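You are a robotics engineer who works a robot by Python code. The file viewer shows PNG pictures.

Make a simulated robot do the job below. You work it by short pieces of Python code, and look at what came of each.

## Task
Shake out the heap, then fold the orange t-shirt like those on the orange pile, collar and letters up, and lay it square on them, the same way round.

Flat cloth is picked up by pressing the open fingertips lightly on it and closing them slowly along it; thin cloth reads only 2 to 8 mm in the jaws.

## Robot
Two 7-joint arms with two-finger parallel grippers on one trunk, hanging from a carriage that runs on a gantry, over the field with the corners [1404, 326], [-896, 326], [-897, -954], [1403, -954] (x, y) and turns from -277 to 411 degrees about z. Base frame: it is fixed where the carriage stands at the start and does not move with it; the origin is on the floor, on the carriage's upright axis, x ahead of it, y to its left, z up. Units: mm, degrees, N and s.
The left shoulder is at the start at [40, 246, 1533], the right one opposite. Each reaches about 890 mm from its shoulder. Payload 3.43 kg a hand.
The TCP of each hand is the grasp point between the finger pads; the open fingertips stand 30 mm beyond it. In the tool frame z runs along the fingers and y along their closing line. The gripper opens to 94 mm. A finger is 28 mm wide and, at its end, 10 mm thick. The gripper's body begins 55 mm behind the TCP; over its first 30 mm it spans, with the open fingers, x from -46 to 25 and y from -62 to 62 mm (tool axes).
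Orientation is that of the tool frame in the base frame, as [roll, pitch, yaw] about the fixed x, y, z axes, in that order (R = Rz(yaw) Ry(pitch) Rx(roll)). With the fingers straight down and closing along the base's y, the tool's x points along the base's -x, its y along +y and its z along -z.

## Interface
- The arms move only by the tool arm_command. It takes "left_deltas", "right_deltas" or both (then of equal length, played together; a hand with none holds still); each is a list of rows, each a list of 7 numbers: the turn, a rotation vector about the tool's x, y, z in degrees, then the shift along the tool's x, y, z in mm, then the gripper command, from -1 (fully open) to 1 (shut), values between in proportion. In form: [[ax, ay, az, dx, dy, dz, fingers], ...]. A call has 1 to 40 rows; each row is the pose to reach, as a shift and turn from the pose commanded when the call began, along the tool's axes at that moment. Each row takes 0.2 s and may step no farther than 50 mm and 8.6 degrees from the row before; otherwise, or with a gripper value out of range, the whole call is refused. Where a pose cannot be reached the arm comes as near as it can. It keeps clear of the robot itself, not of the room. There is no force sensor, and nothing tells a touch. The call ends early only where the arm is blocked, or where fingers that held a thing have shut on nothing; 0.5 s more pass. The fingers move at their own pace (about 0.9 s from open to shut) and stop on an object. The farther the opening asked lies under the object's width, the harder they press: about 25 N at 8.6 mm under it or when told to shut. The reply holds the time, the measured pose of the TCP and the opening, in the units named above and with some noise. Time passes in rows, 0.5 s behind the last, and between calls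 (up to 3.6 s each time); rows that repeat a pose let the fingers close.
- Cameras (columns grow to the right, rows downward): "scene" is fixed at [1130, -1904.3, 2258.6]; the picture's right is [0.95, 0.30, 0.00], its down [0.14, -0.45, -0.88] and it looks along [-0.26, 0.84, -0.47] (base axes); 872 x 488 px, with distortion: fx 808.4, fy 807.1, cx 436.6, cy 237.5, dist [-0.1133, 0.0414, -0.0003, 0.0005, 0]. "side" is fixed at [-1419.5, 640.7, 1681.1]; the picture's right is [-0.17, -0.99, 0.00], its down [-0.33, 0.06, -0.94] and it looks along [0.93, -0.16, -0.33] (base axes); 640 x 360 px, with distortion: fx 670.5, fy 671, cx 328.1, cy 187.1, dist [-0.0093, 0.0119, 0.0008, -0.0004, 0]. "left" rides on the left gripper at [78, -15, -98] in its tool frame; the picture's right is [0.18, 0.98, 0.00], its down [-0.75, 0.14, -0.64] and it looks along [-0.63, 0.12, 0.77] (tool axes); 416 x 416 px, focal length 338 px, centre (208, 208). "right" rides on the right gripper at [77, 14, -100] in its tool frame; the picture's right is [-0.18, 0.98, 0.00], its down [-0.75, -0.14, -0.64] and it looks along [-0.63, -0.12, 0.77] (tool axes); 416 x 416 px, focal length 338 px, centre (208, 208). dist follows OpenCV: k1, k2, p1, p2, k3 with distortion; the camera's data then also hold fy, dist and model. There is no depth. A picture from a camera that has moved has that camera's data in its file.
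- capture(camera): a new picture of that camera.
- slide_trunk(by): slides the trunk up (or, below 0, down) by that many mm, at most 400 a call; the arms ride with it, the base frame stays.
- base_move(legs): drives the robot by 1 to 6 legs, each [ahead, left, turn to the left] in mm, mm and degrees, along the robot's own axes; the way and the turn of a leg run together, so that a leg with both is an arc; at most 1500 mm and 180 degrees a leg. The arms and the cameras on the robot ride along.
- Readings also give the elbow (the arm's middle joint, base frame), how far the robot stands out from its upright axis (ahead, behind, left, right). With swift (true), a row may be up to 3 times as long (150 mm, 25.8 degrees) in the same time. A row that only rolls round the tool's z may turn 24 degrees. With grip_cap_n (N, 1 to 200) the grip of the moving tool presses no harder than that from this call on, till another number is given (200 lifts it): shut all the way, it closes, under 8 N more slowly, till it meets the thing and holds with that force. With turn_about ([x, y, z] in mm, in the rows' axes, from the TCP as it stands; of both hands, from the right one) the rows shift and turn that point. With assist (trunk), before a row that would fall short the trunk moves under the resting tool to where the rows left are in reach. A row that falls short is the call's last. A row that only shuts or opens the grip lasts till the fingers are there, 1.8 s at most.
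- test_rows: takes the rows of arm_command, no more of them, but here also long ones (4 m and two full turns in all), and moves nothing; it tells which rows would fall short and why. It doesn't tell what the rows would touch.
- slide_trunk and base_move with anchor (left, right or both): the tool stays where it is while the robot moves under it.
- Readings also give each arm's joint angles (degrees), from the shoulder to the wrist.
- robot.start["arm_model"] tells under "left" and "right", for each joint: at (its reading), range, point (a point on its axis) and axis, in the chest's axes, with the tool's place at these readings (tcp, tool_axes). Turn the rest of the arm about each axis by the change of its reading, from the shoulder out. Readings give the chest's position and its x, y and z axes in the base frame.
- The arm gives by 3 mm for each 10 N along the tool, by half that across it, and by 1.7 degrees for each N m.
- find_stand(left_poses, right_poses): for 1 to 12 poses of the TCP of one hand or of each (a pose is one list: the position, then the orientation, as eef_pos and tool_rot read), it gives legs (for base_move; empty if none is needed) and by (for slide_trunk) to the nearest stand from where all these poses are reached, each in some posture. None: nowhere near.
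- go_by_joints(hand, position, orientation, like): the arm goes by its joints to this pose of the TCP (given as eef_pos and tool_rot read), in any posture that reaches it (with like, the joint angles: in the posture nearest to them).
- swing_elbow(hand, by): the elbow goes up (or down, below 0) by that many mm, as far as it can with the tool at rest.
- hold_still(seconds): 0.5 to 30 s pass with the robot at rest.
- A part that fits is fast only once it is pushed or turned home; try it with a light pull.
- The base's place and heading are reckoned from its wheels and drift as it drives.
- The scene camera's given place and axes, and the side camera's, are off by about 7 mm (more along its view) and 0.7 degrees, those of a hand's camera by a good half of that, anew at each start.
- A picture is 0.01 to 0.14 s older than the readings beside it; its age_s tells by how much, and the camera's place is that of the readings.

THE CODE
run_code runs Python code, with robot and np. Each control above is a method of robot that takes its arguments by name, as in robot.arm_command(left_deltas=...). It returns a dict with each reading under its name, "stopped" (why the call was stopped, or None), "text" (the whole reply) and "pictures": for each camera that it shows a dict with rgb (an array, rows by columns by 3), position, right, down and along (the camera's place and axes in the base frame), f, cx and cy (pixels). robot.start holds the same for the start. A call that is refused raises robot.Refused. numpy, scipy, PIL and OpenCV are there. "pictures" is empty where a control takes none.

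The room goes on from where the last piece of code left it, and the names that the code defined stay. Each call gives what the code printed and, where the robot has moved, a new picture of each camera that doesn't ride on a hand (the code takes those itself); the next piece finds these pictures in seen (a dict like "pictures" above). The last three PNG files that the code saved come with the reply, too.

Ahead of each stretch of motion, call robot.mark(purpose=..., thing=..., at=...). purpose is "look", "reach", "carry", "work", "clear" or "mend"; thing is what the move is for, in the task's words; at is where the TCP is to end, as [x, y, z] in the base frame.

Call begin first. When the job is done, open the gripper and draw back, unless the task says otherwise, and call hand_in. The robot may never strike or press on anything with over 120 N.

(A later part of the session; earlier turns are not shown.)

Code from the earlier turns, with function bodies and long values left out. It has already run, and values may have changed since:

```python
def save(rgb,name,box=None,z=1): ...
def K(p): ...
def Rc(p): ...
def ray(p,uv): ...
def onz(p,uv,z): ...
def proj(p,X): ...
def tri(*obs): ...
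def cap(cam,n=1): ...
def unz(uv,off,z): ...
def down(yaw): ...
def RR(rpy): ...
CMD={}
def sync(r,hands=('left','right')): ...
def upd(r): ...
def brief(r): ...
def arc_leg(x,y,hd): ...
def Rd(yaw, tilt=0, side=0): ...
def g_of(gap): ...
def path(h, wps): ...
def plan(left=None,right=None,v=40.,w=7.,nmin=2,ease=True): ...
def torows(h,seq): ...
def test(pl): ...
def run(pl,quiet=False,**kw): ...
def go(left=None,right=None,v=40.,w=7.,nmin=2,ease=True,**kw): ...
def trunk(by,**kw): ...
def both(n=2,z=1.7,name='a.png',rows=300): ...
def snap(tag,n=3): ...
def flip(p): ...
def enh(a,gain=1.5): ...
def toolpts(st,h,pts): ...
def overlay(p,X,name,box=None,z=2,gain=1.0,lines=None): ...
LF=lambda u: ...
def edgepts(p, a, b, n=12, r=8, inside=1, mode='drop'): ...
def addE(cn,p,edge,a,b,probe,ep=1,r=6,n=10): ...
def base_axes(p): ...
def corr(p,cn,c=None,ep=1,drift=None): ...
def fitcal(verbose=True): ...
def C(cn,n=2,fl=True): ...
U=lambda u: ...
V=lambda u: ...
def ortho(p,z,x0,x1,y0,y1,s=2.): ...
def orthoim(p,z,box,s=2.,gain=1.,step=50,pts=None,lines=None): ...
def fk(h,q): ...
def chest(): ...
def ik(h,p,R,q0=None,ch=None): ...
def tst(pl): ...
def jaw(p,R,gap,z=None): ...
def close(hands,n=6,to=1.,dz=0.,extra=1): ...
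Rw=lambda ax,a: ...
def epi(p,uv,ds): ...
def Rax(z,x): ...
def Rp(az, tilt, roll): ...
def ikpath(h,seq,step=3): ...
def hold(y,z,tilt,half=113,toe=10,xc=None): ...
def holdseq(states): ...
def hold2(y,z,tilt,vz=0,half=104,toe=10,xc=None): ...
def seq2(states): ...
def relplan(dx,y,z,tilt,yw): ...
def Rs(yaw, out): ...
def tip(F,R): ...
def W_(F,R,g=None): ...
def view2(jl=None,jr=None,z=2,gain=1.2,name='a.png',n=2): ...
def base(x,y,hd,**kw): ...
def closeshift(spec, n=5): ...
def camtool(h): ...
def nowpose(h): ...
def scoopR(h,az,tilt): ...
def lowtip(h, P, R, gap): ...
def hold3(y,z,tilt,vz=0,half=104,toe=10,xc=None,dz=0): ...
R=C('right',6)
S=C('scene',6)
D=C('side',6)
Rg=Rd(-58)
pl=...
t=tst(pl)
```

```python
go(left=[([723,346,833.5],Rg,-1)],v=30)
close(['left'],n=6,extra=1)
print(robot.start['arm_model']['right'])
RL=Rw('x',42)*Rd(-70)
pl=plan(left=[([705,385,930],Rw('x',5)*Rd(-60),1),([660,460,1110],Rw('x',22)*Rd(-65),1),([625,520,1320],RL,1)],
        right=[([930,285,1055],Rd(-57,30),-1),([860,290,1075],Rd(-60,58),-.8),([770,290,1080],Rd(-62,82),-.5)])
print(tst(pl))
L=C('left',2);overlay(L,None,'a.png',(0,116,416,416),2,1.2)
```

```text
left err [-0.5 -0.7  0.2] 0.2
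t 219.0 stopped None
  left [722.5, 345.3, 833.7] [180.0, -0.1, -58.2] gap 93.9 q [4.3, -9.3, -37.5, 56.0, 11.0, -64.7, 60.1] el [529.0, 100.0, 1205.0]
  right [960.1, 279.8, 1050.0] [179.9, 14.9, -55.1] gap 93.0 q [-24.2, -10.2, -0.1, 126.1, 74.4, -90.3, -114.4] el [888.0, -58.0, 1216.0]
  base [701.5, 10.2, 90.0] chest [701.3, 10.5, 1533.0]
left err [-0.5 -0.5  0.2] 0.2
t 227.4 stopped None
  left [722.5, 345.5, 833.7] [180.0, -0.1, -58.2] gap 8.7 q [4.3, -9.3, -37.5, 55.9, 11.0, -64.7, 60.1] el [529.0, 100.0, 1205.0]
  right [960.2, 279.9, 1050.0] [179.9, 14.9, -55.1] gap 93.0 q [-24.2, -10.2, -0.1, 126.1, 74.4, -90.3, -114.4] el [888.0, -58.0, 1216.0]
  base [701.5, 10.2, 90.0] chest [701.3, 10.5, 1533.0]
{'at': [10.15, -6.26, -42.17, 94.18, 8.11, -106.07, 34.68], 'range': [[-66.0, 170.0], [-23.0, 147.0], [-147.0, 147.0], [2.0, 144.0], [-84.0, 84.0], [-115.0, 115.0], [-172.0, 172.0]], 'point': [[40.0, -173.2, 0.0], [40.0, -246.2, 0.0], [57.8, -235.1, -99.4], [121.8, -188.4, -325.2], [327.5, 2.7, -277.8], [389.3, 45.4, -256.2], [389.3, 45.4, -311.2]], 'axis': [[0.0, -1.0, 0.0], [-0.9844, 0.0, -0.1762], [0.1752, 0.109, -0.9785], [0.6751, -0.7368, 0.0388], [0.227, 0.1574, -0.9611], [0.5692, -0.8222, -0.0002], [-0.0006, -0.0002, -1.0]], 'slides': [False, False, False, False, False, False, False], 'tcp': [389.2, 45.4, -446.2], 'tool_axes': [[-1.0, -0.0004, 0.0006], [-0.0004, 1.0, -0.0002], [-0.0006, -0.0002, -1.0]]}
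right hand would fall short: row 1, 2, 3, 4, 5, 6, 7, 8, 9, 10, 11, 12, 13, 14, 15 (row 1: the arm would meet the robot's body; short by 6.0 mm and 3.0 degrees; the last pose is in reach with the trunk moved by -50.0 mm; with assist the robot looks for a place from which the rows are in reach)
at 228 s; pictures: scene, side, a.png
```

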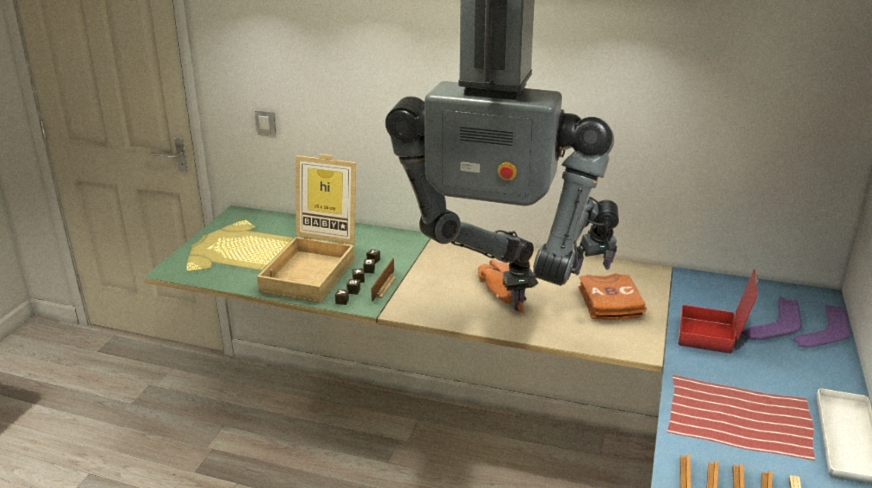

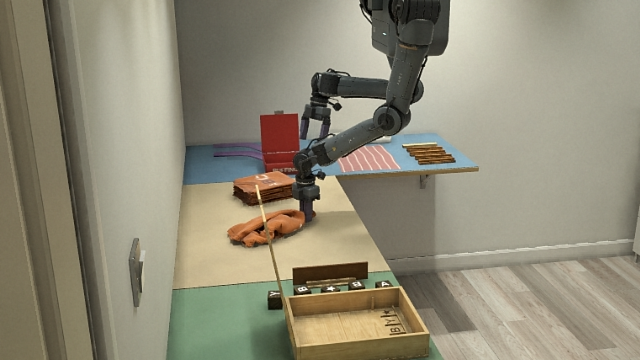

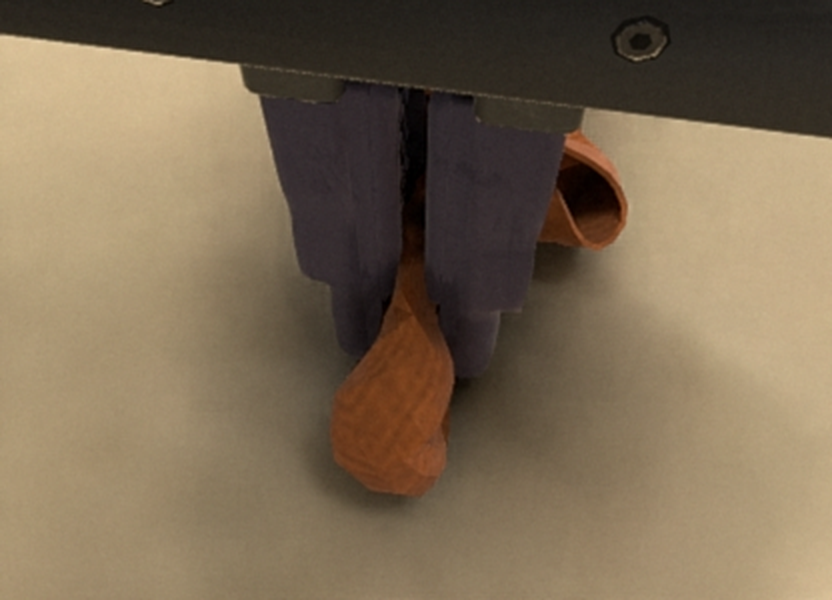

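```python
LL=[([705,385,930],Rw('x',5)*Rd(-60),1),([660,460,1110],Rw('x',22)*Rd(-65),1),([625,520,1320],RL,1)]
print(tst(plan(left=LL)))
for RRs in [
 [([960,310,1000],Rd(-57,10),-1),([880,320,1010],Rd(-60,45),-.8),([790,310,1060],Rd(-62,82),-.5)],
 [([960,340,1040],Rd(-57,15),-1),([900,340,1040],Rd(-60,50),-.8),([790,320,1060],Rd(-62,82),-.5)],
 [([920,330,1000],Rd(-57,15),-1),([860,340,1020],Rd(-60,50),-.8),([790,320,1060],Rd(-62,82),-.5)],
 [([990,330,1020],Rd(-50,20),-1),([900,350,1040],Rd(-50,55),-.8),([790,330,1060],Rd(-55,82),-.5)],
 ]:
    pl=plan(left=LL,right=RRs); print(len(pl['left']),tst(pl)[:220])
```

```text
every row is in reach
15 right hand would fall short: row 1, 2, 3, 4, 5, 6, 7, 8, 9, 10, 11, 12, 13, 14, 15 (row 1: the arm would meet the robot's body; short by 8.0 mm and 1.0 degrees; the last pose is in reach with the trunk moved by -50.0 mm;
15 right hand would fall short: row 4, 5, 6, 7, 8, 9, 10, 11, 12, 13, 14, 15 (row 4: the arm would meet the robot's body; short by 2.0 mm and 5.0 degrees; the last pose is in reach with the trunk moved by -50.0 mm; with ass
15 right hand would fall short: row 1, 2, 3, 4, 5, 6, 7, 8, 9, 10, 11, 12, 13, 14, 15 (row 1: the arm would meet the robot's body; short by 20.0 mm and 0.0 degrees; the last pose is in reach with the trunk moved by -50.0 mm
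15 right hand would fall short: row 2, 3, 4, 5, 6, 7, 8, 9, 10, 11, 12, 13, 14, 15 (row 2: the arm would meet the robot's body; short by 28.0 mm and 3.0 degrees; the last pose is in reach with the trunk moved by -50.0 mm; w
at 228 s; pictures: scene, side
```

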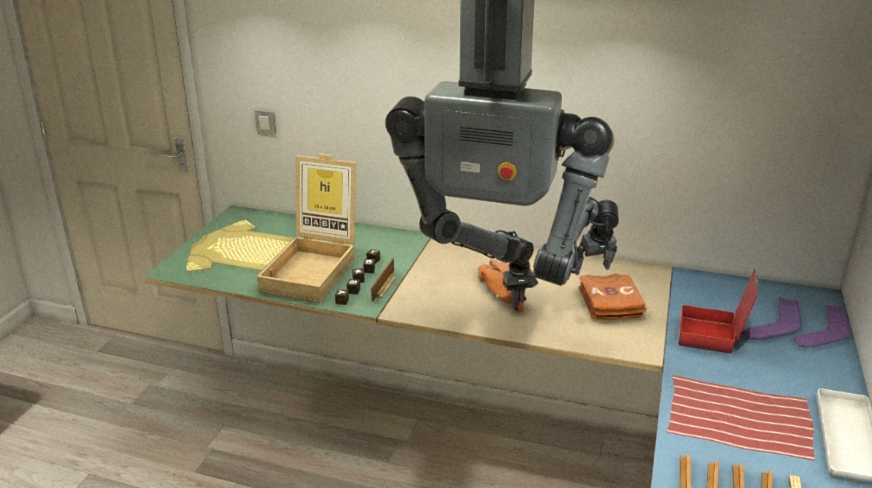

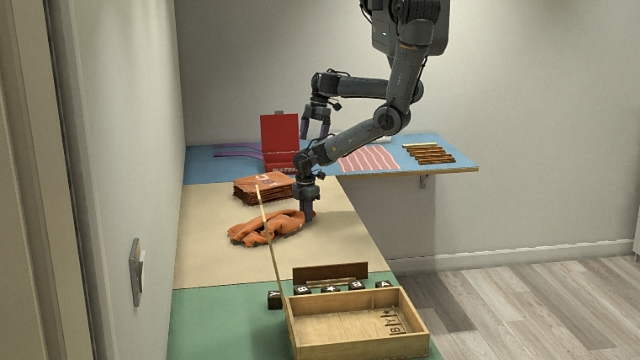

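```python
robot.mark(purpose='work',thing='orange t-shirt (lift it to hang free)',at=[625,520,1320])
run(plan(left=LL))
S=C('scene',3);D=C('side',3);R=C('right',2)
a=overlay(S,None,'a.png',(400,130,600,330),4,1.3);b=overlay(D,None,'b.png',(180,50,380,250),4,1.3)
save(np.hstack([np.array(a),np.array(b)]),'a.png')
for p,Rr in [([760,300,1080],Rd(-62,82)),([800,320,1050],Rd(-55,82))]:
    print(ik('right',p,Rr,q0=[-20,20,-10,120,0,-10,0]))
```

```text
left err [-0.1 -2.5  0.4] 0.5
t 231.3 stopped None
  left [624.9, 517.5, 1320.4] [-163.2, 38.5, -64.1] gap 7.4 q [28.4, 16.1, -42.6, 123.2, 11.2, -103.0, 54.0] el [382.0, 228.0, 1253.0]
  right [960.5, 278.7, 1049.9] [179.9, 14.9, -55.1] gap 93.0 q [-24.2, -10.2, -0.1, 126.1, 74.4, -90.3, -114.4] el [888.0, -58.0, 1216.0]
  base [701.4, 10.2, 90.0] chest [701.5, 9.9, 1533.1]
(array([-41.,  14., -26., 111.,   2.,  13.,  -6.]), 0.0, array([1019., -145., 1263.]))
(array([-35.,  21., -21., 106.,  -7.,  17.,   1.]), 0.0, array([1058., -111., 1255.]))
at 232 s; pictures: scene, side, b.png, a.png
```

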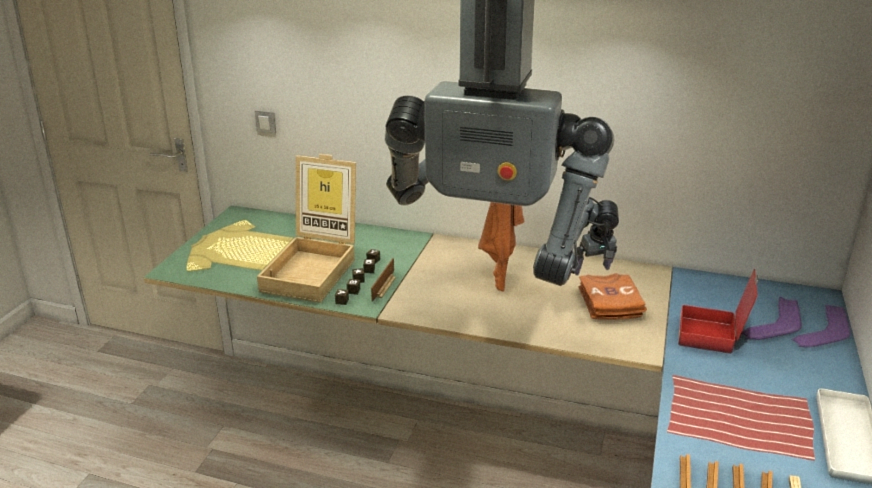

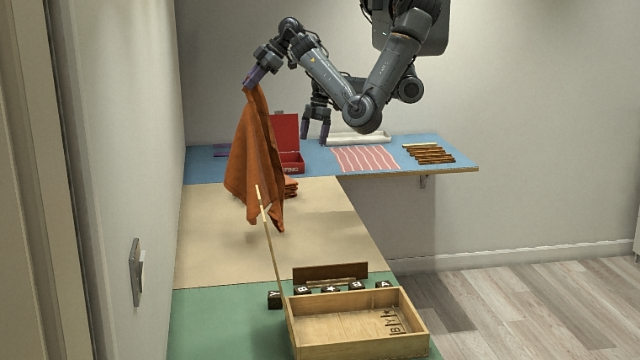

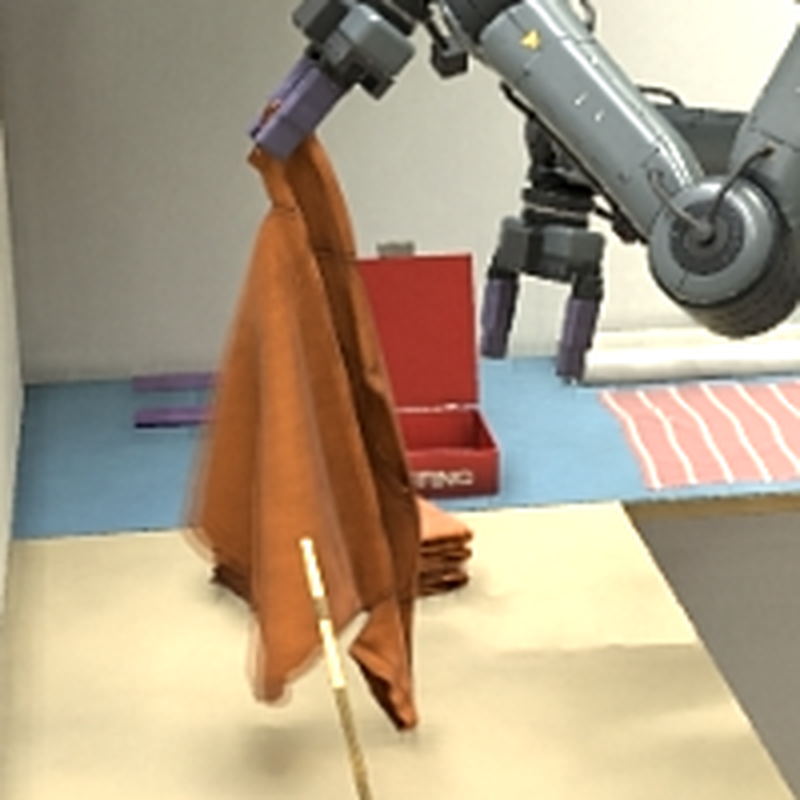

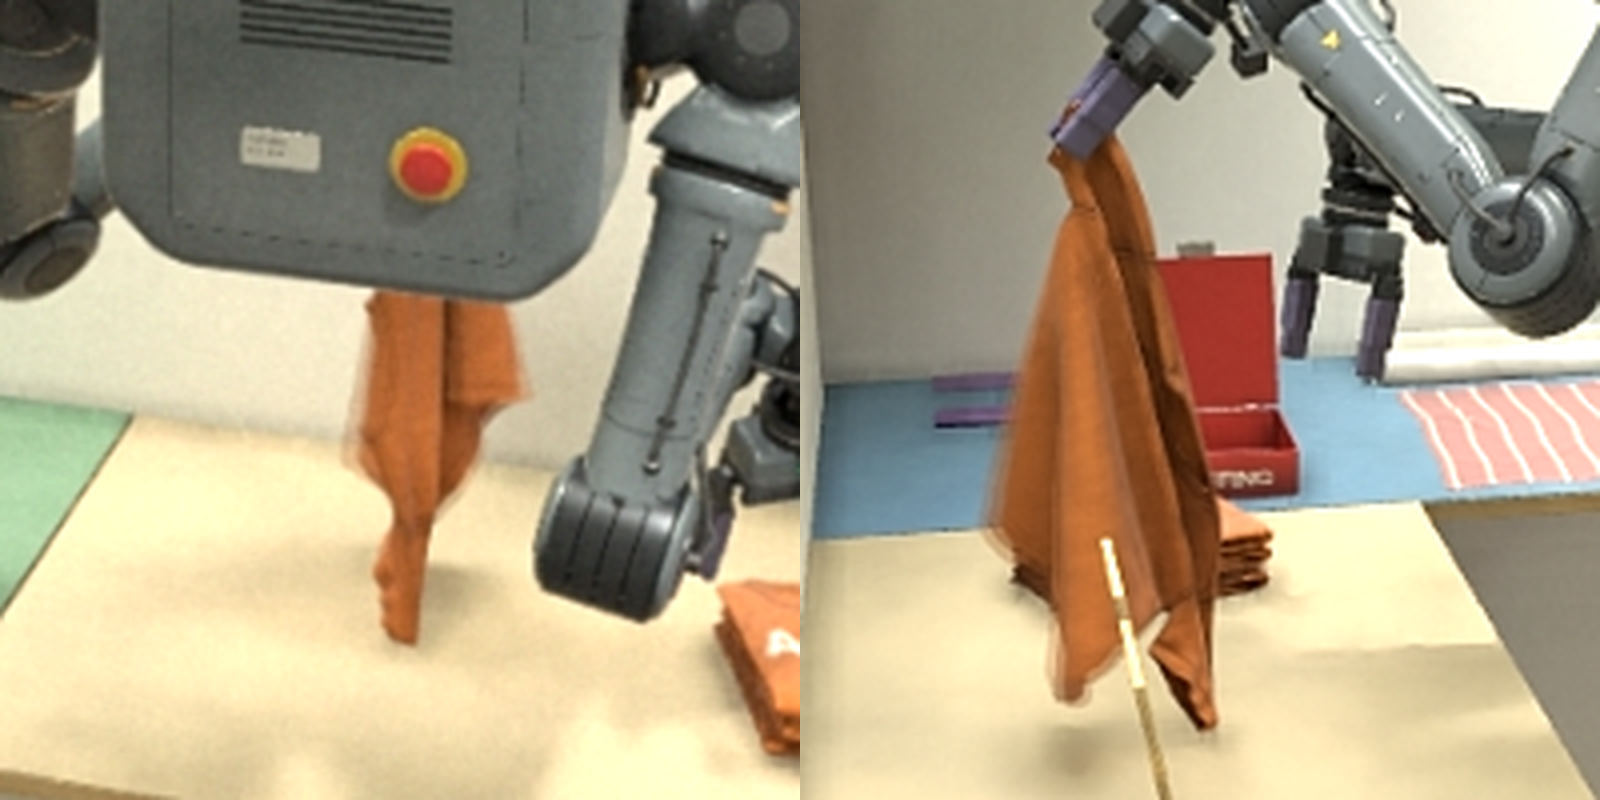

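```python
S=C('scene',4);D=C('side',4)
a=overlay(S,None,'a.png',(460,190,540,300),8,1.3);b=overlay(D,None,'b.png',(215,70,305,240),6,1.5)
save(np.hstack([np.pad(np.array(a),((0,140),(0,0),(0,0))),np.array(b)]),'a.png')
print(tri((S,unz((405,640),(400,130),4)),(D,unz((408,725),(180,50),4))))
for p,Rr in [([690,290,1030],Rd(-75,82)),([680,300,1020],Rd(-80,80))]:
    print(ik('right',p,Rr,q0=[-30,20,-20,110,0,10,0]))
```

```text
(array([646.9, 439.6, 803.3]), [0.7, 0.7])
(array([-38.,  -2., -33.,  94.,  14.,  25., -14.]), 0.0, array([ 917., -138., 1251.]))
(array([-37.,  -8., -32.,  90.,  17.,  25., -15.]), 0.0, array([ 885., -130., 1251.]))
at 236 s; pictures: b.png, a.png
```

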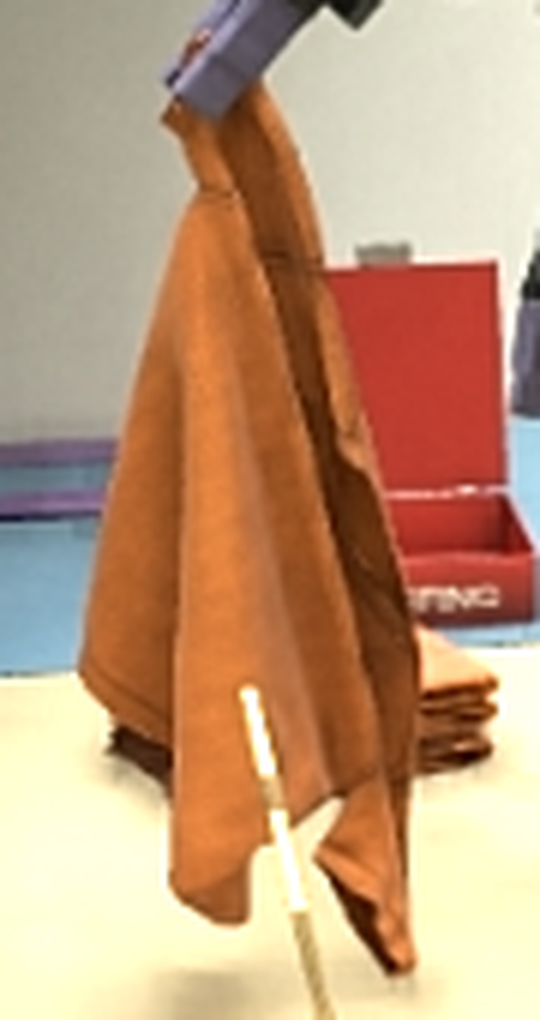

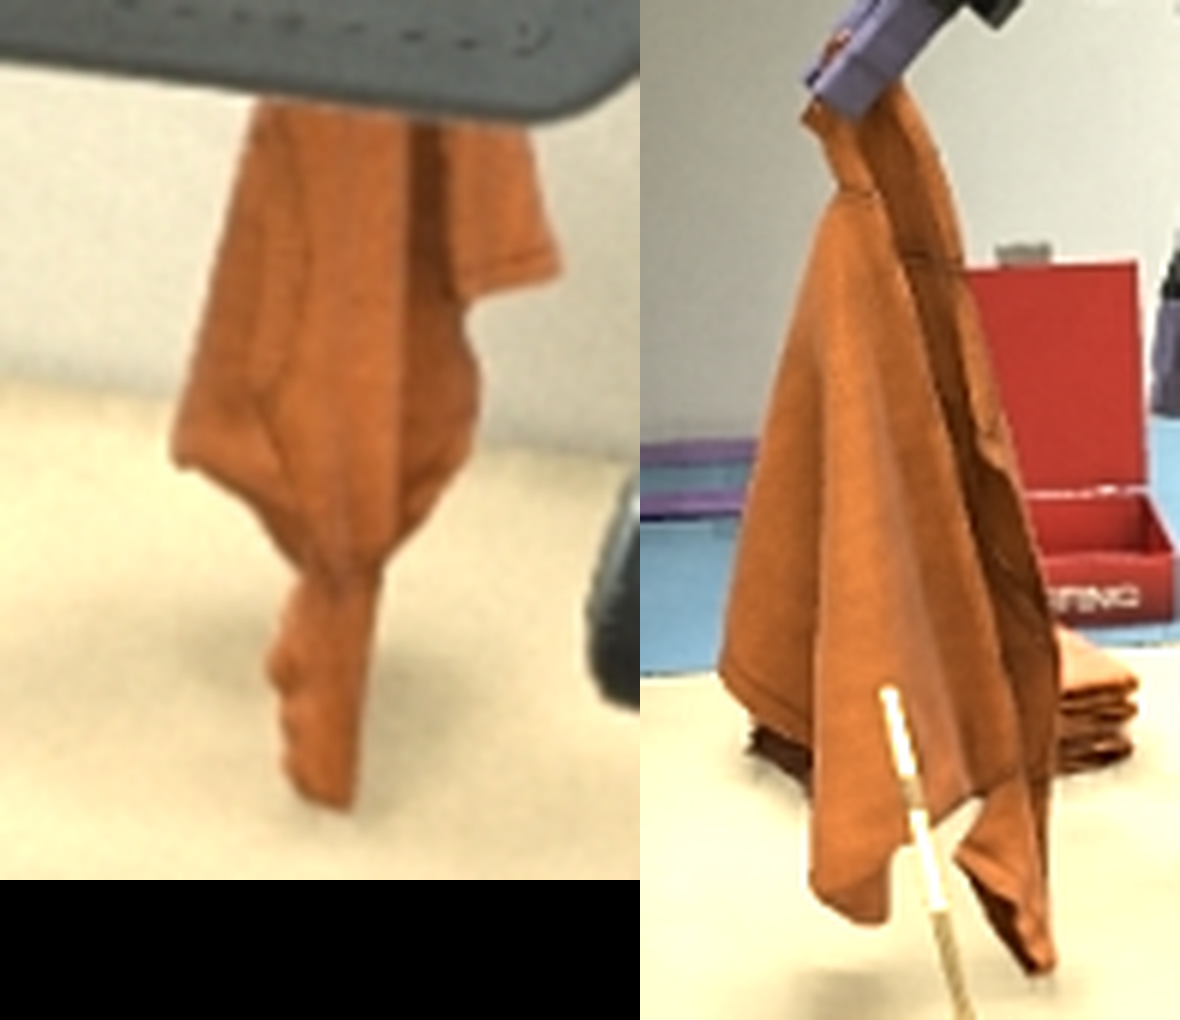

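```python
def rpy(R): return R.as_euler('xyz',degrees=True).round(2).tolist()
def gbj(h,p,R,like=None):
    kw={} if like is None else {'like':[float(v) for v in like]}
    r=robot.go_by_joints(hand=h,position=[float(v) for v in p],orientation=rpy(R),**kw); upd(r); sync(r); brief(r)
    if r['stopped']: print(r['text'])
    return r
p=[720,300,1040];Rr=Rd(-65,80)
q,e,el=ik('right',p,Rr,q0=[-30,20,-20,110,0,10,0]);print(q,e,el)
robot.mark(purpose='reach',thing='orange t-shirt (free shoulder)',at=p)
gbj('right',p,Rr,q)
R=C('right',2);overlay(R,None,'a.png',(0,116,416,416),3,1.3)
```

```text
[-37.   8. -31. 102.   7.  15. -10.] 0.0 [ 979. -131. 1247.]
t 239.2 stopped None
  left [625.0, 518.0, 1320.8] [-163.1, 38.7, -63.9] gap 7.4 q [28.5, 16.2, -42.7, 123.2, 11.3, -102.9, 54.1] el [381.0, 229.0, 1252.0]
  right [719.7, 300.4, 1040.0] [179.8, 79.9, -65.2] gap 93.0 q [-36.9, 7.9, -30.6, 101.9, 6.5, 14.9, -9.6] el [978.0, -131.0, 1246.0]
  base [701.5, 10.2, 90.0] chest [701.4, 10.0, 1532.6]
at 239 s; pictures: scene, side, a.png
```

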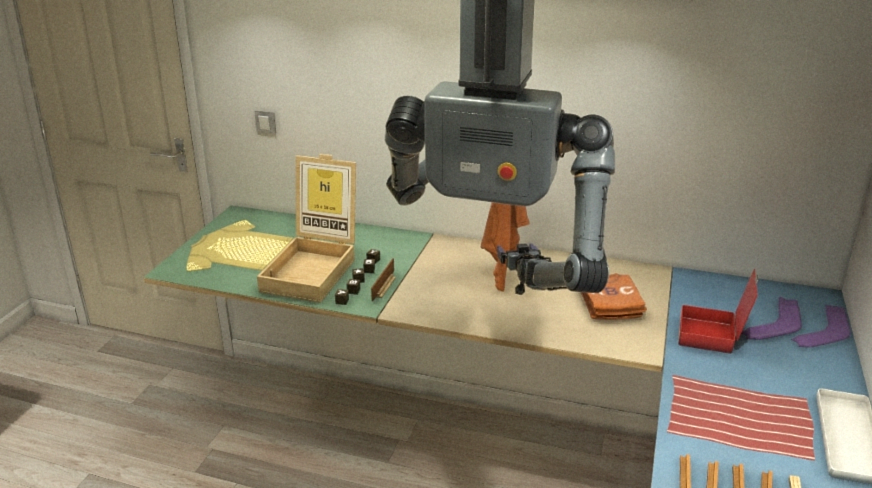

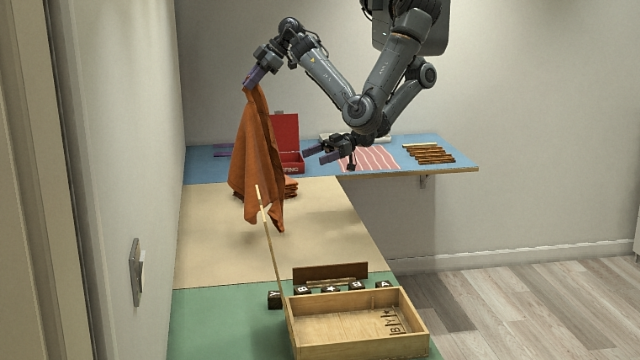

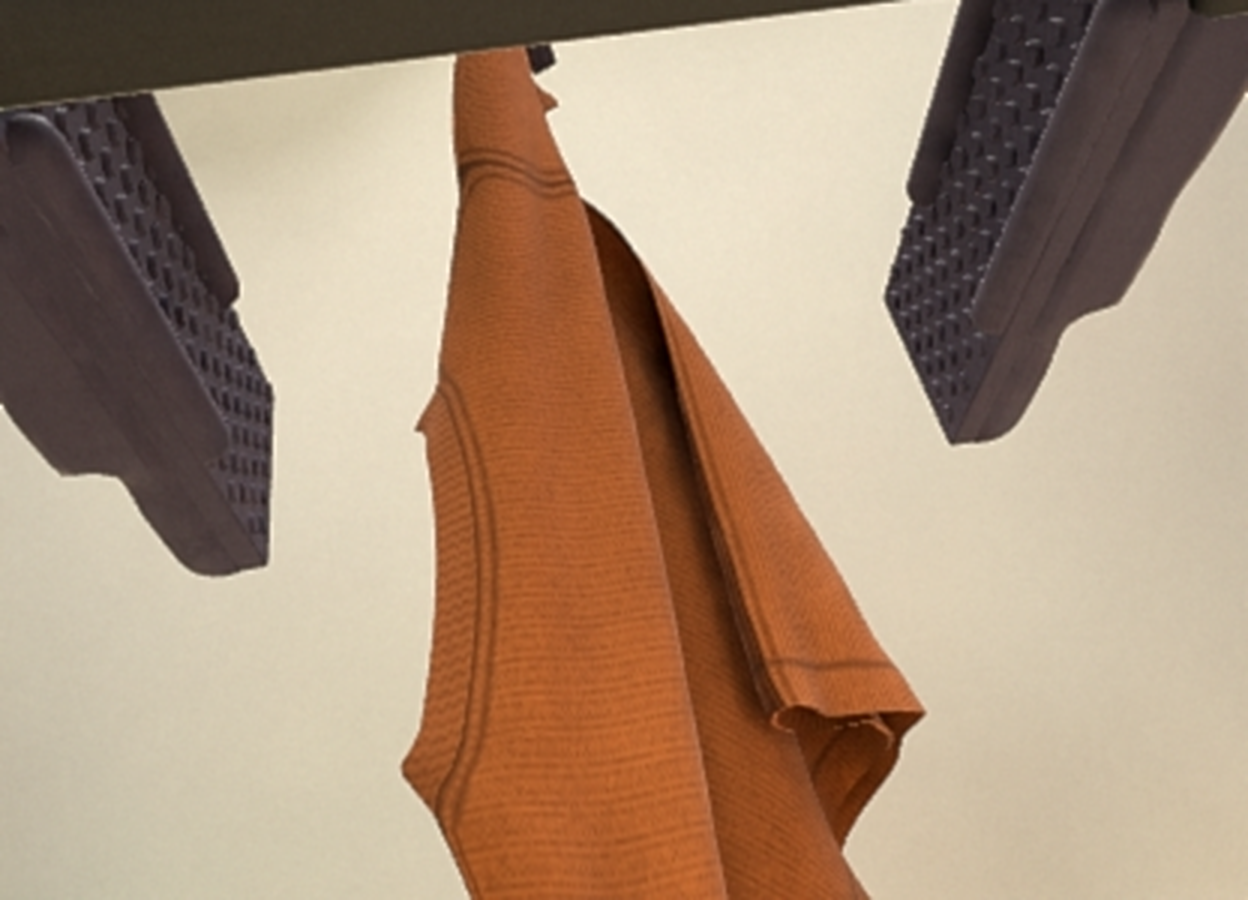

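```python
RL=CMD['left'][1]
for P,Rn in [([650,560,1400],Rw('x',35)*Rd(15,-35)),([650,560,1400],Rw('x',25)*Rd(15,-45)),([650,560,1390],Rw('x',45)*Rd(15,-20)),([650,560,1380],Rw('x',45)*Rd(15,0)),([660,560,1400],Rw('x',50)*Rd(15,-35))]:
    y=Rn.apply([0,1,0]);z=Rn.apply([0,0,1])
    print(ik('left',P,Rn),'y az',np.degrees(np.arctan2(y[1],y[0])).round(),'el',np.degrees(np.arcsin(y[2])).round(),z.round(2), tst(plan(left=[(P,Rn,1)]))[:160])
y=RL.apply([0,1,0]);print(np.degrees(np.arctan2(y[1],y[0])).round(),np.degrees(np.arcsin(y[2])).round())
D=C('side',3);S=C('scene',3)
def epl(p,uv,d0,d1):
    o,v=ray(p,uv); return [o+v*d for d in np.linspace(d0,d1,8)]
overlay(D,None,'b.png',(215,70,305,240),6,1.5,lines=[epl(R,LF(u),200,420) for u in [(420,430),(405,768),(715,890)]])
for u in [(420,430),(405,768),(715,890)]: print([x.round().tolist() for x in epl(R,LF(u),200,420)])
```

```text
(array([  30.,  -13.,  -19.,  115.,   69., -107.,   55.]), 0.1, array([ 543.,  241., 1265.])) y az -72.0 el -34.0 [ 0.55  0.59 -0.59] every row is in reach
(array([  31.,  -22.,   -7.,  112.,   59., -114.,   57.]), 0.8, array([ 584.,  238., 1280.])) y az -74.0 el -24.0 [ 0.68  0.46 -0.56] left hand would fall short: row 14, 15, 16 (row 14: the arm would meet the robot's body; short by 4.0 mm and 4.0 degrees; another posture of the arm reaches the
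(array([ 25.,  -5., -28., 120.,  41., -92.,  88.]), 0.0, array([ 502.,  215., 1239.])) y az -69.0 el -43.0 [ 0.33  0.73 -0.6 ] every row is in reach
(array([  41.,   12.,  -47.,  116.,   21., -105.,  132.]), 0.1, array([ 405.,  286., 1293.])) y az -69.0 el -43.0 [ 0.    0.71 -0.71] every row is in reach
(array([ 27., -22., -17., 118.,  83., -96.,  28.]), 11.7, array([ 591.,  219., 1270.])) y az -67.0 el -48.0 [ 0.55  0.72 -0.41] left hand would fall short: row 11, 12, 13, 14 (row 11: the arm would meet the robot's body; short by 4.0 mm and 3.0 degrees; another posture of the arm reaches
-165.0 -13.0
[[660.0, 355.0, 1056.0], [645.0, 379.0, 1068.0], [630.0, 404.0, 1080.0], [615.0, 429.0, 1092.0], [600.0, 454.0, 1104.0], [585.0, 479.0, 1116.0], [570.0, 504.0, 1129.0], [556.0, 529.0, 1141.0]]
[[646.0, 363.0, 1000.0], [629.0, 389.0, 1003.0], [612.0, 415.0, 1006.0], [595.0, 441.0, 1009.0], [577.0, 467.0, 1012.0], [560.0, 493.0, 1016.0], [543.0, 520.0, 1019.0], [526.0, 546.0, 1022.0]]
[[690.0, 385.0, 972.0], [680.0, 415.0, 971.0], [669.0, 444.0, 970.0], [659.0, 474.0, 968.0], [649.0, 504.0, 967.0], [639.0, 534.0, 966.0], [628.0, 563.0, 965.0], [618.0, 593.0, 964.0]]
at 239 s; pictures: scene, side, b.png
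```

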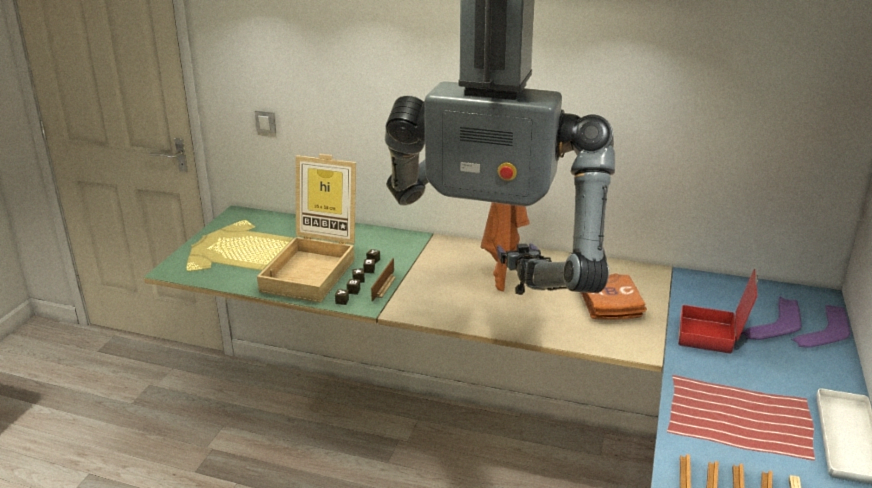

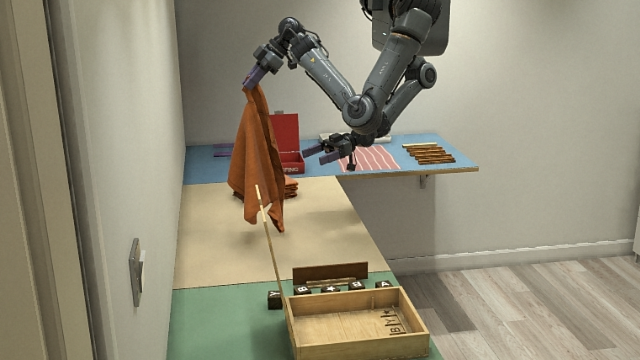

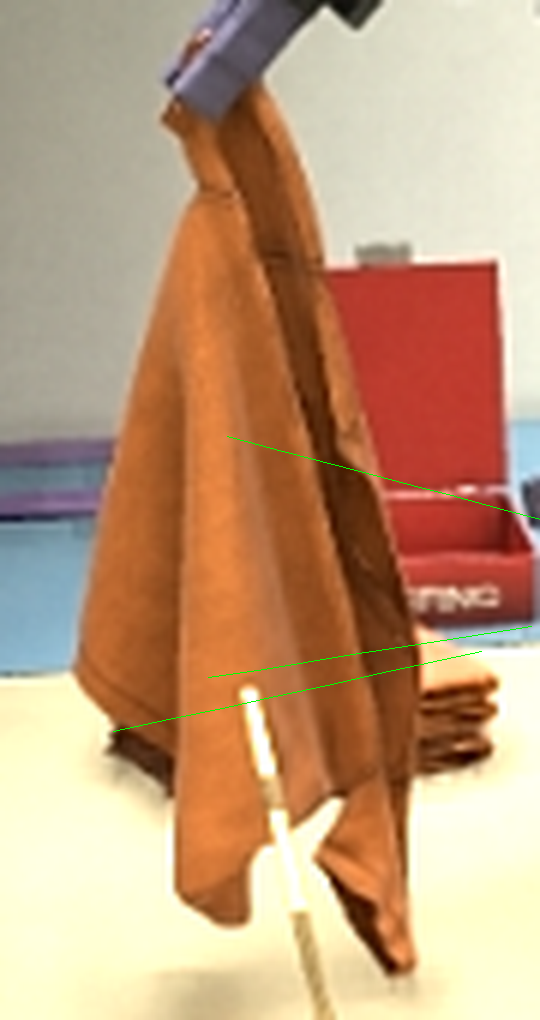

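```python
Rn=Rw('x',40)*Rd(27,-28)
y=Rn.apply([0,1,0]);print(np.degrees(np.arctan2(y[1],y[0])).round(),ik('left',[625,550,1400],Rn))
pl=plan(left=[([625,550,1400],Rn,1)],right=[([725,345,1060],Rd(-78,80),-.5)],w=6)
t=tst(pl);print(t)
if 'every' in t:
    robot.mark(purpose='work',thing='orange t-shirt (turn its free shoulder to the right hand)',at=[625,550,1400])
    run(pl)
    R=C('right',2);overlay(R,None,'a.png',(0,116,416,416),3,1.3)
    D=C('side',3);overlay(D,None,'b.png',(205,40,325,230),5,1.5)
```

```text
-56.0 (array([ 23., -11., -22., 124.,  59., -95.,  74.]), 0.0, array([ 533.,  207., 1241.]))
every row is in reach
left err [-0.2  0.1 -4. ] 4.3
right err [-0.3 -0.5 -0.8] 0.5
!! t: 243.3
left_eef_pos: [624.8, 550.1, 1396.0]
left_tool_rot: [-132.3, -34.7, -2.7]
left_finger_gap: 0.0
left_joint angles: [22.3, -11.9, -20.7, 123.8, 54.7, -94.8, 72.8]
left_elbow: [536.0, 203.0, 1239.0]
right_eef_pos: [724.7, 344.5, 1059.2]
right_tool_rot: [179.2, 80.1, -78.3]
right_finger_gap: 71.6
right_joint angles: [-35.8, -1.4, -29.5, 101.6, 14.2, 13.4, -12.5]
right_elbow: [924.0, -125.0, 1243.0]
left joints allow a turn about the tool's z of: [0.0, -110.0]
right joints allow a turn about the tool's z of: [40.0, -180.0]
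trunk travel left (down, up): [-766.0, 15.0]
robot x, y, heading: [701.5, 10.3, 90.0]
stands out: [570.0, 220.0, 310.0, 310.0]
chest position: [701.3, 10.7, 1532.8]
chest axes: [[0.0002, 1.0, 0.0002], [-1.0, 0.0002, 0.0], [0.0, -0.0002, 1.0]]
stopped in row 17 (left hand): the held thing left the tool; the commanded pose is now the measured one
Traceback (most recent call last):
  File "code92", line 7, in <module>
    run(pl)
    ~~~^^^^
  File "code6", line 56, in run
    sync(r,part.keys()); raise RuntimeError('move fell short')
                         ^^^^^^^^^^^^^^^^^^^^^^^^^^^^^^^^^^^^^
RuntimeError: move fell short
at 243 s; pictures: scene, side
```

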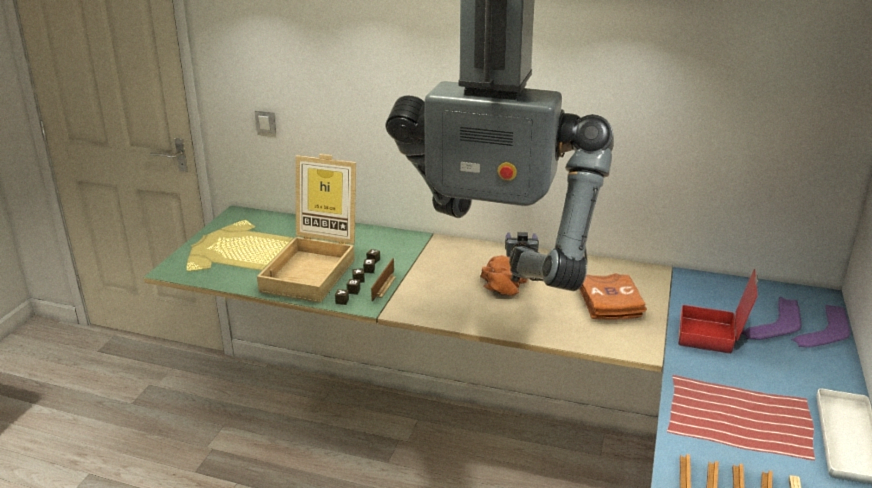

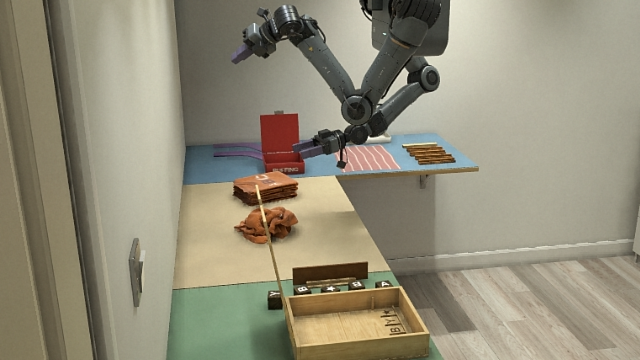

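```python
L=C('left',4);S=C('scene',4);D=C('side',4)
overlay(L,None,'a.png',(0,116,416,416),3,1.2)
a=overlay(D,None,'b.png',(225,195,310,255),10,1.3);b=overlay(S,None,'c.png',(470,245,540,305),10,1.3)
save(np.hstack([np.array(a),np.array(b)]),'b.png')
```

```text
at 245 s; pictures: a.png, c.png, b.png
```

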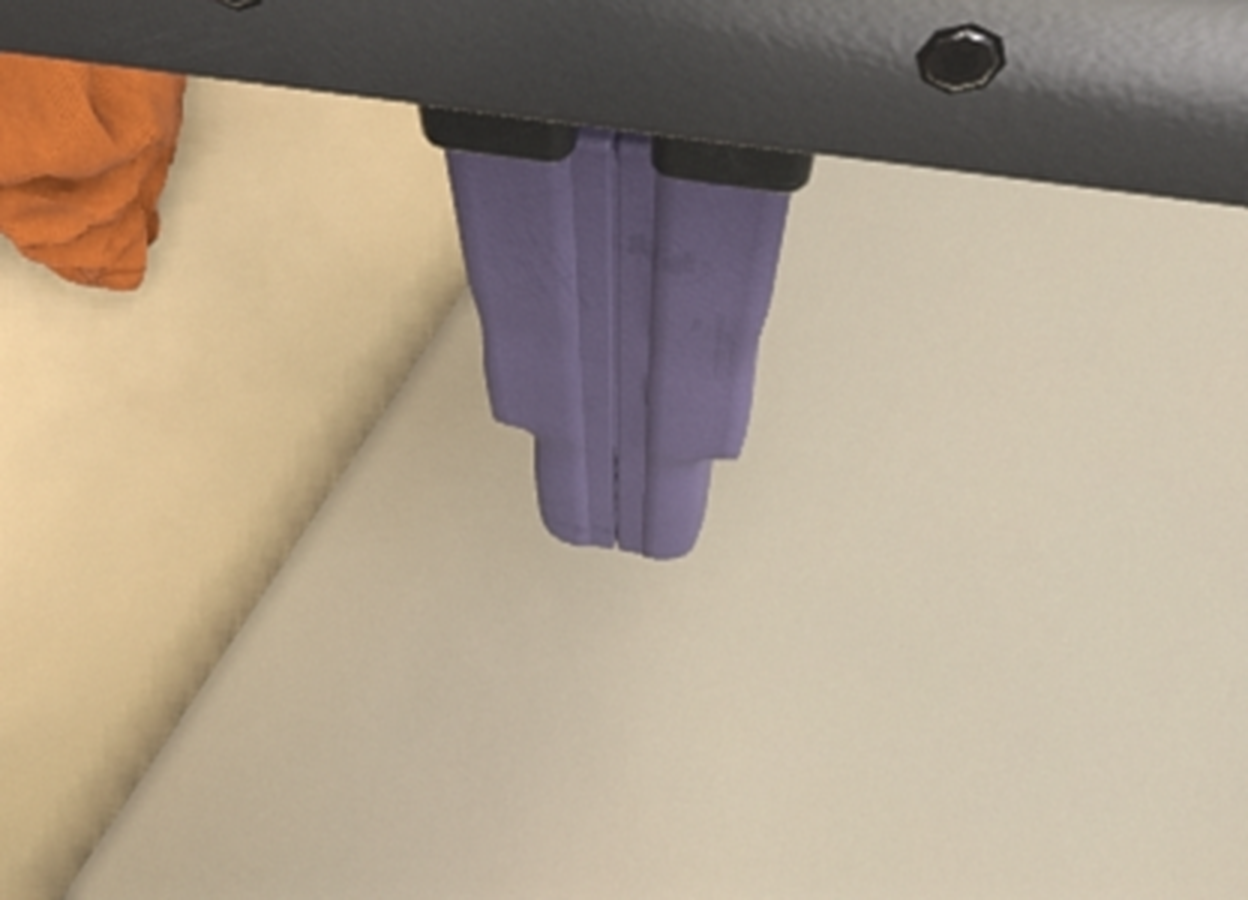

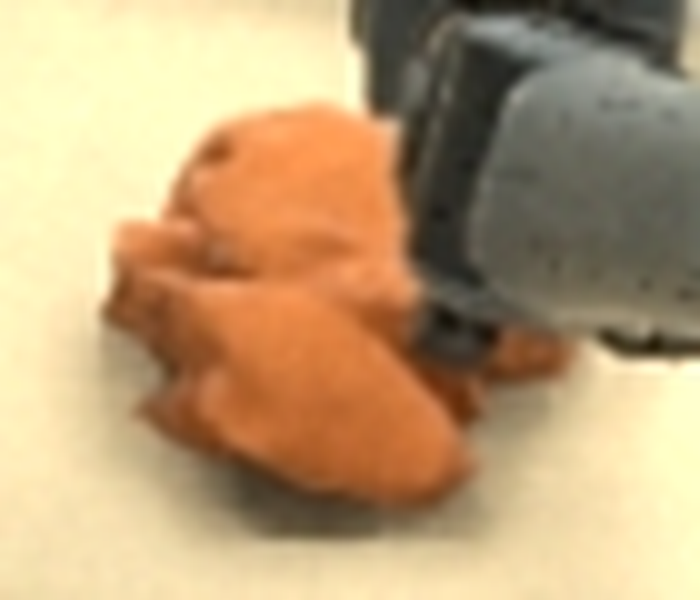

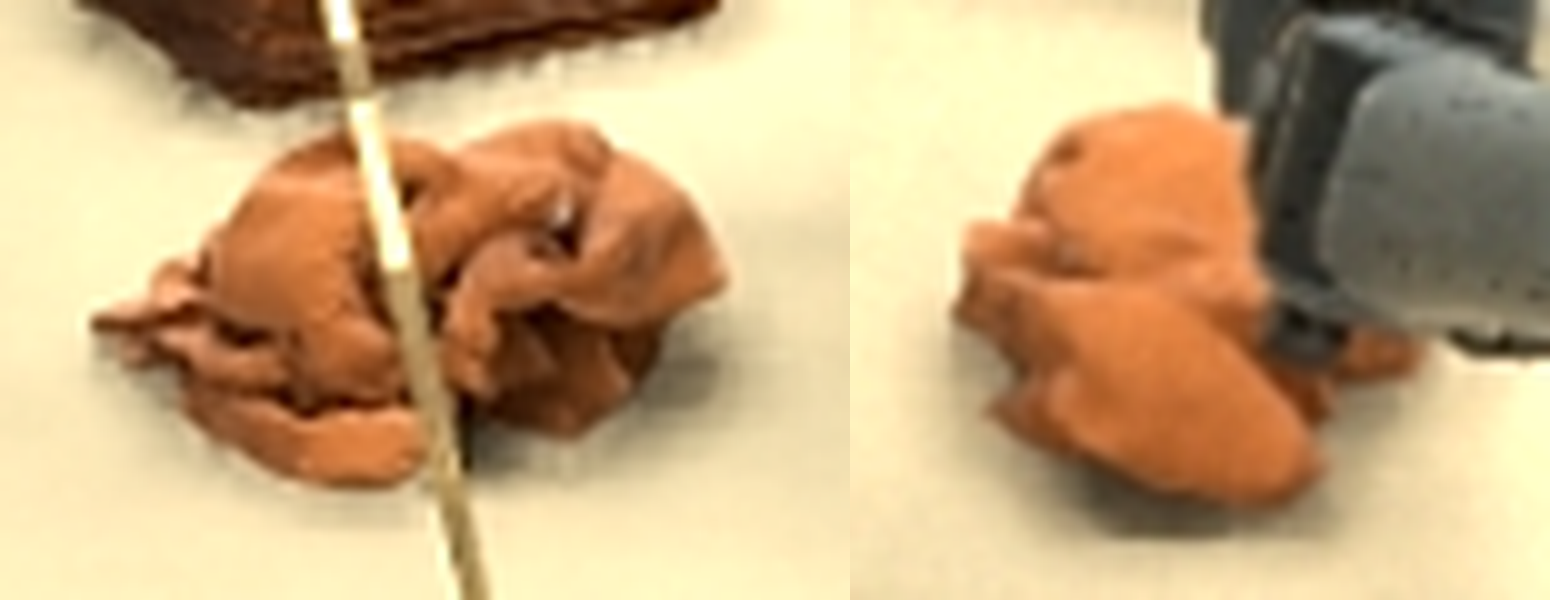

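```python
pl=plan(left=[([590,480,1200],Rw('x',35)*Rd(-50,0),0),([545,430,990],Rd(-125,18),-1)],right=[([745,365,1030],Rd(-65,50),-.8),([750,400,990],Rd(-50,20),-1)])
t=tst(pl);print(len(pl['left']),t)
if 'every' in t:
    robot.mark(purpose='mend',thing='orange t-shirt',at=[545,430,990])
    run(pl)
    L,R=view2(z=2.6,n=4)
    box=(520,780,370,650)
    save(np.hstack([np.array(orthoim(L,840,box,3,1.2)),np.array(orthoim(R,840,box,3,1.2))]),'b.png')
```

```text
23 every row is in reach
left err [ 0.9  0.1 -0.1] 0.3
right err [ 0.7 -1.5 -0.1] 0.1
t 250.3 stopped None
  left [545.9, 430.1, 989.9] [-179.9, 18.2, -124.7] gap 91.8 q [-9.6, -5.2, 0.0, 100.3, -22.0, -74.9, -14.2] el [486.0, 25.0, 1195.0]
  right [750.7, 398.5, 989.9] [-179.9, 20.1, -50.0] gap 91.5 q [-11.0, -0.9, -21.5, 100.6, -5.7, -71.5, -14.2] el [931.0, 14.0, 1195.0]
  base [701.5, 10.2, 90.0] chest [701.4, 10.5, 1532.6]
at 250 s; pictures: scene, side, b.png
```

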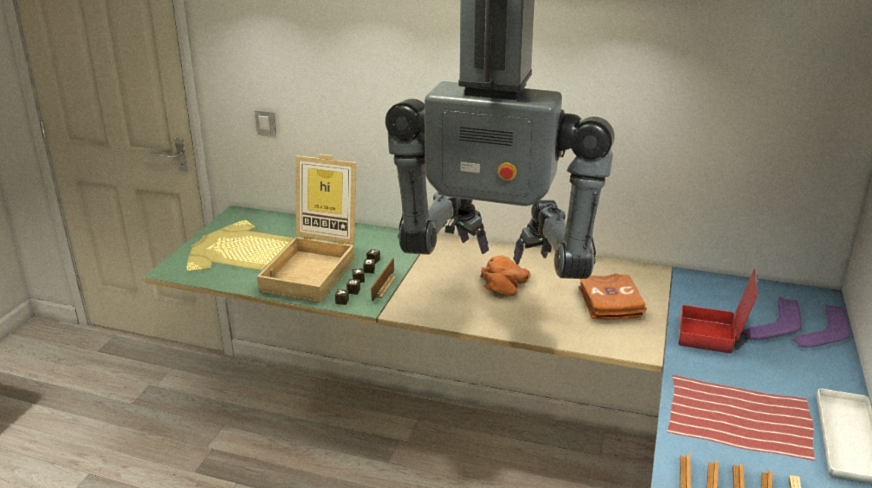

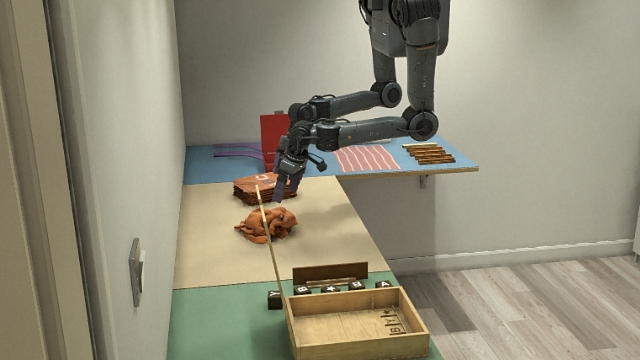

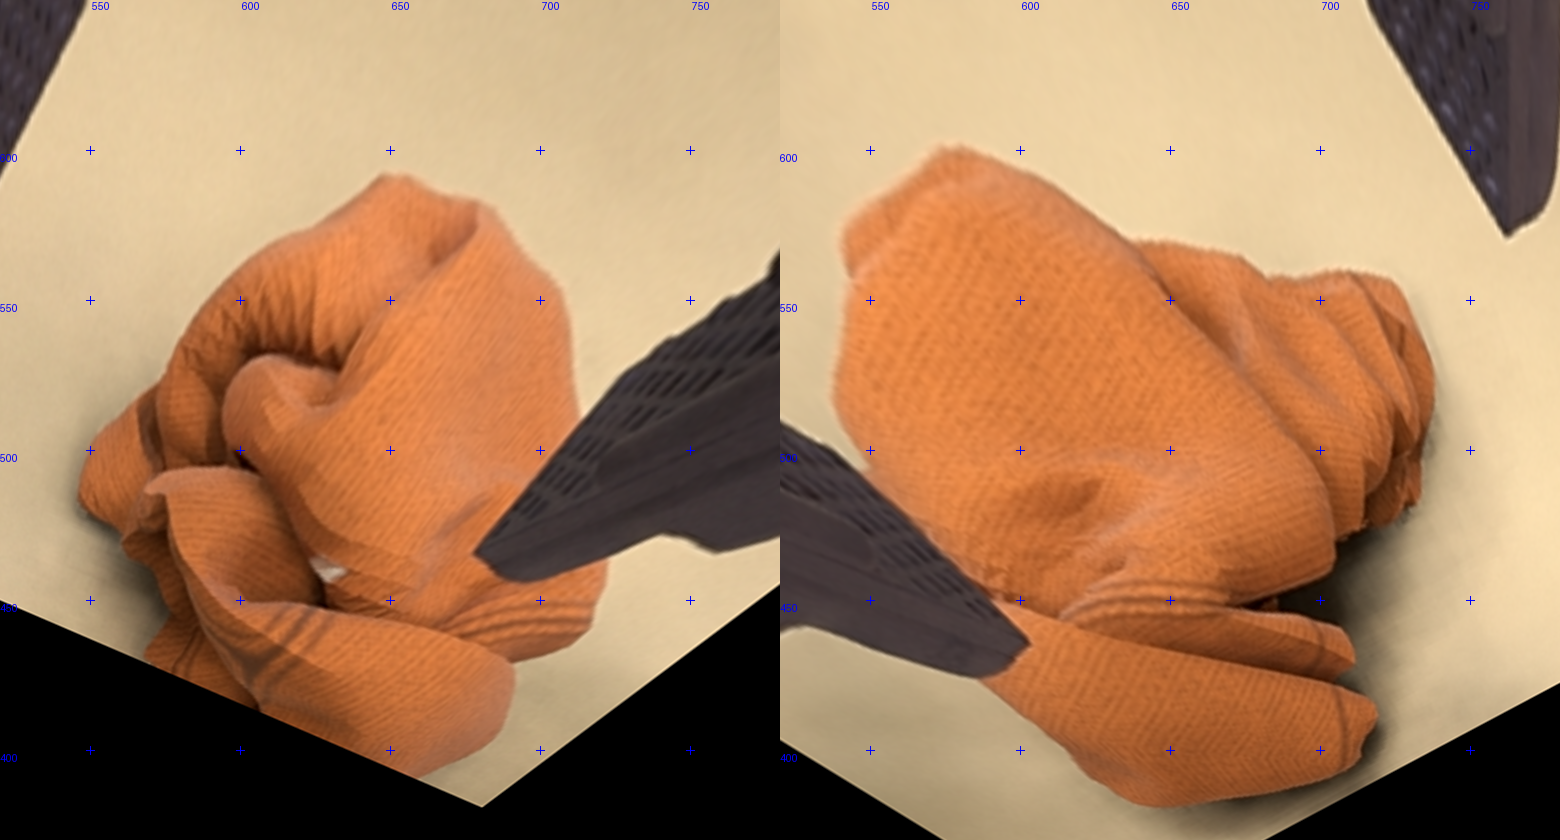

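```python
L=C('left',6);R=C('right',6);S=C('scene',6);D=C('side',6)
overlay(L,None,'a.png',(140,230,400,416),5,1.3)
overlay(R,None,'b.png',(40,220,300,416),5,1.3)
a=overlay(D,None,'d.png',(225,195,310,255),10,1.3);b=overlay(S,None,'d.png',(470,245,540,305),10,1.3)
save(np.hstack([np.array(a),np.array(b)]),'c.png')
```

```text
at 250 s; pictures: b.png, d.png, c.png
```

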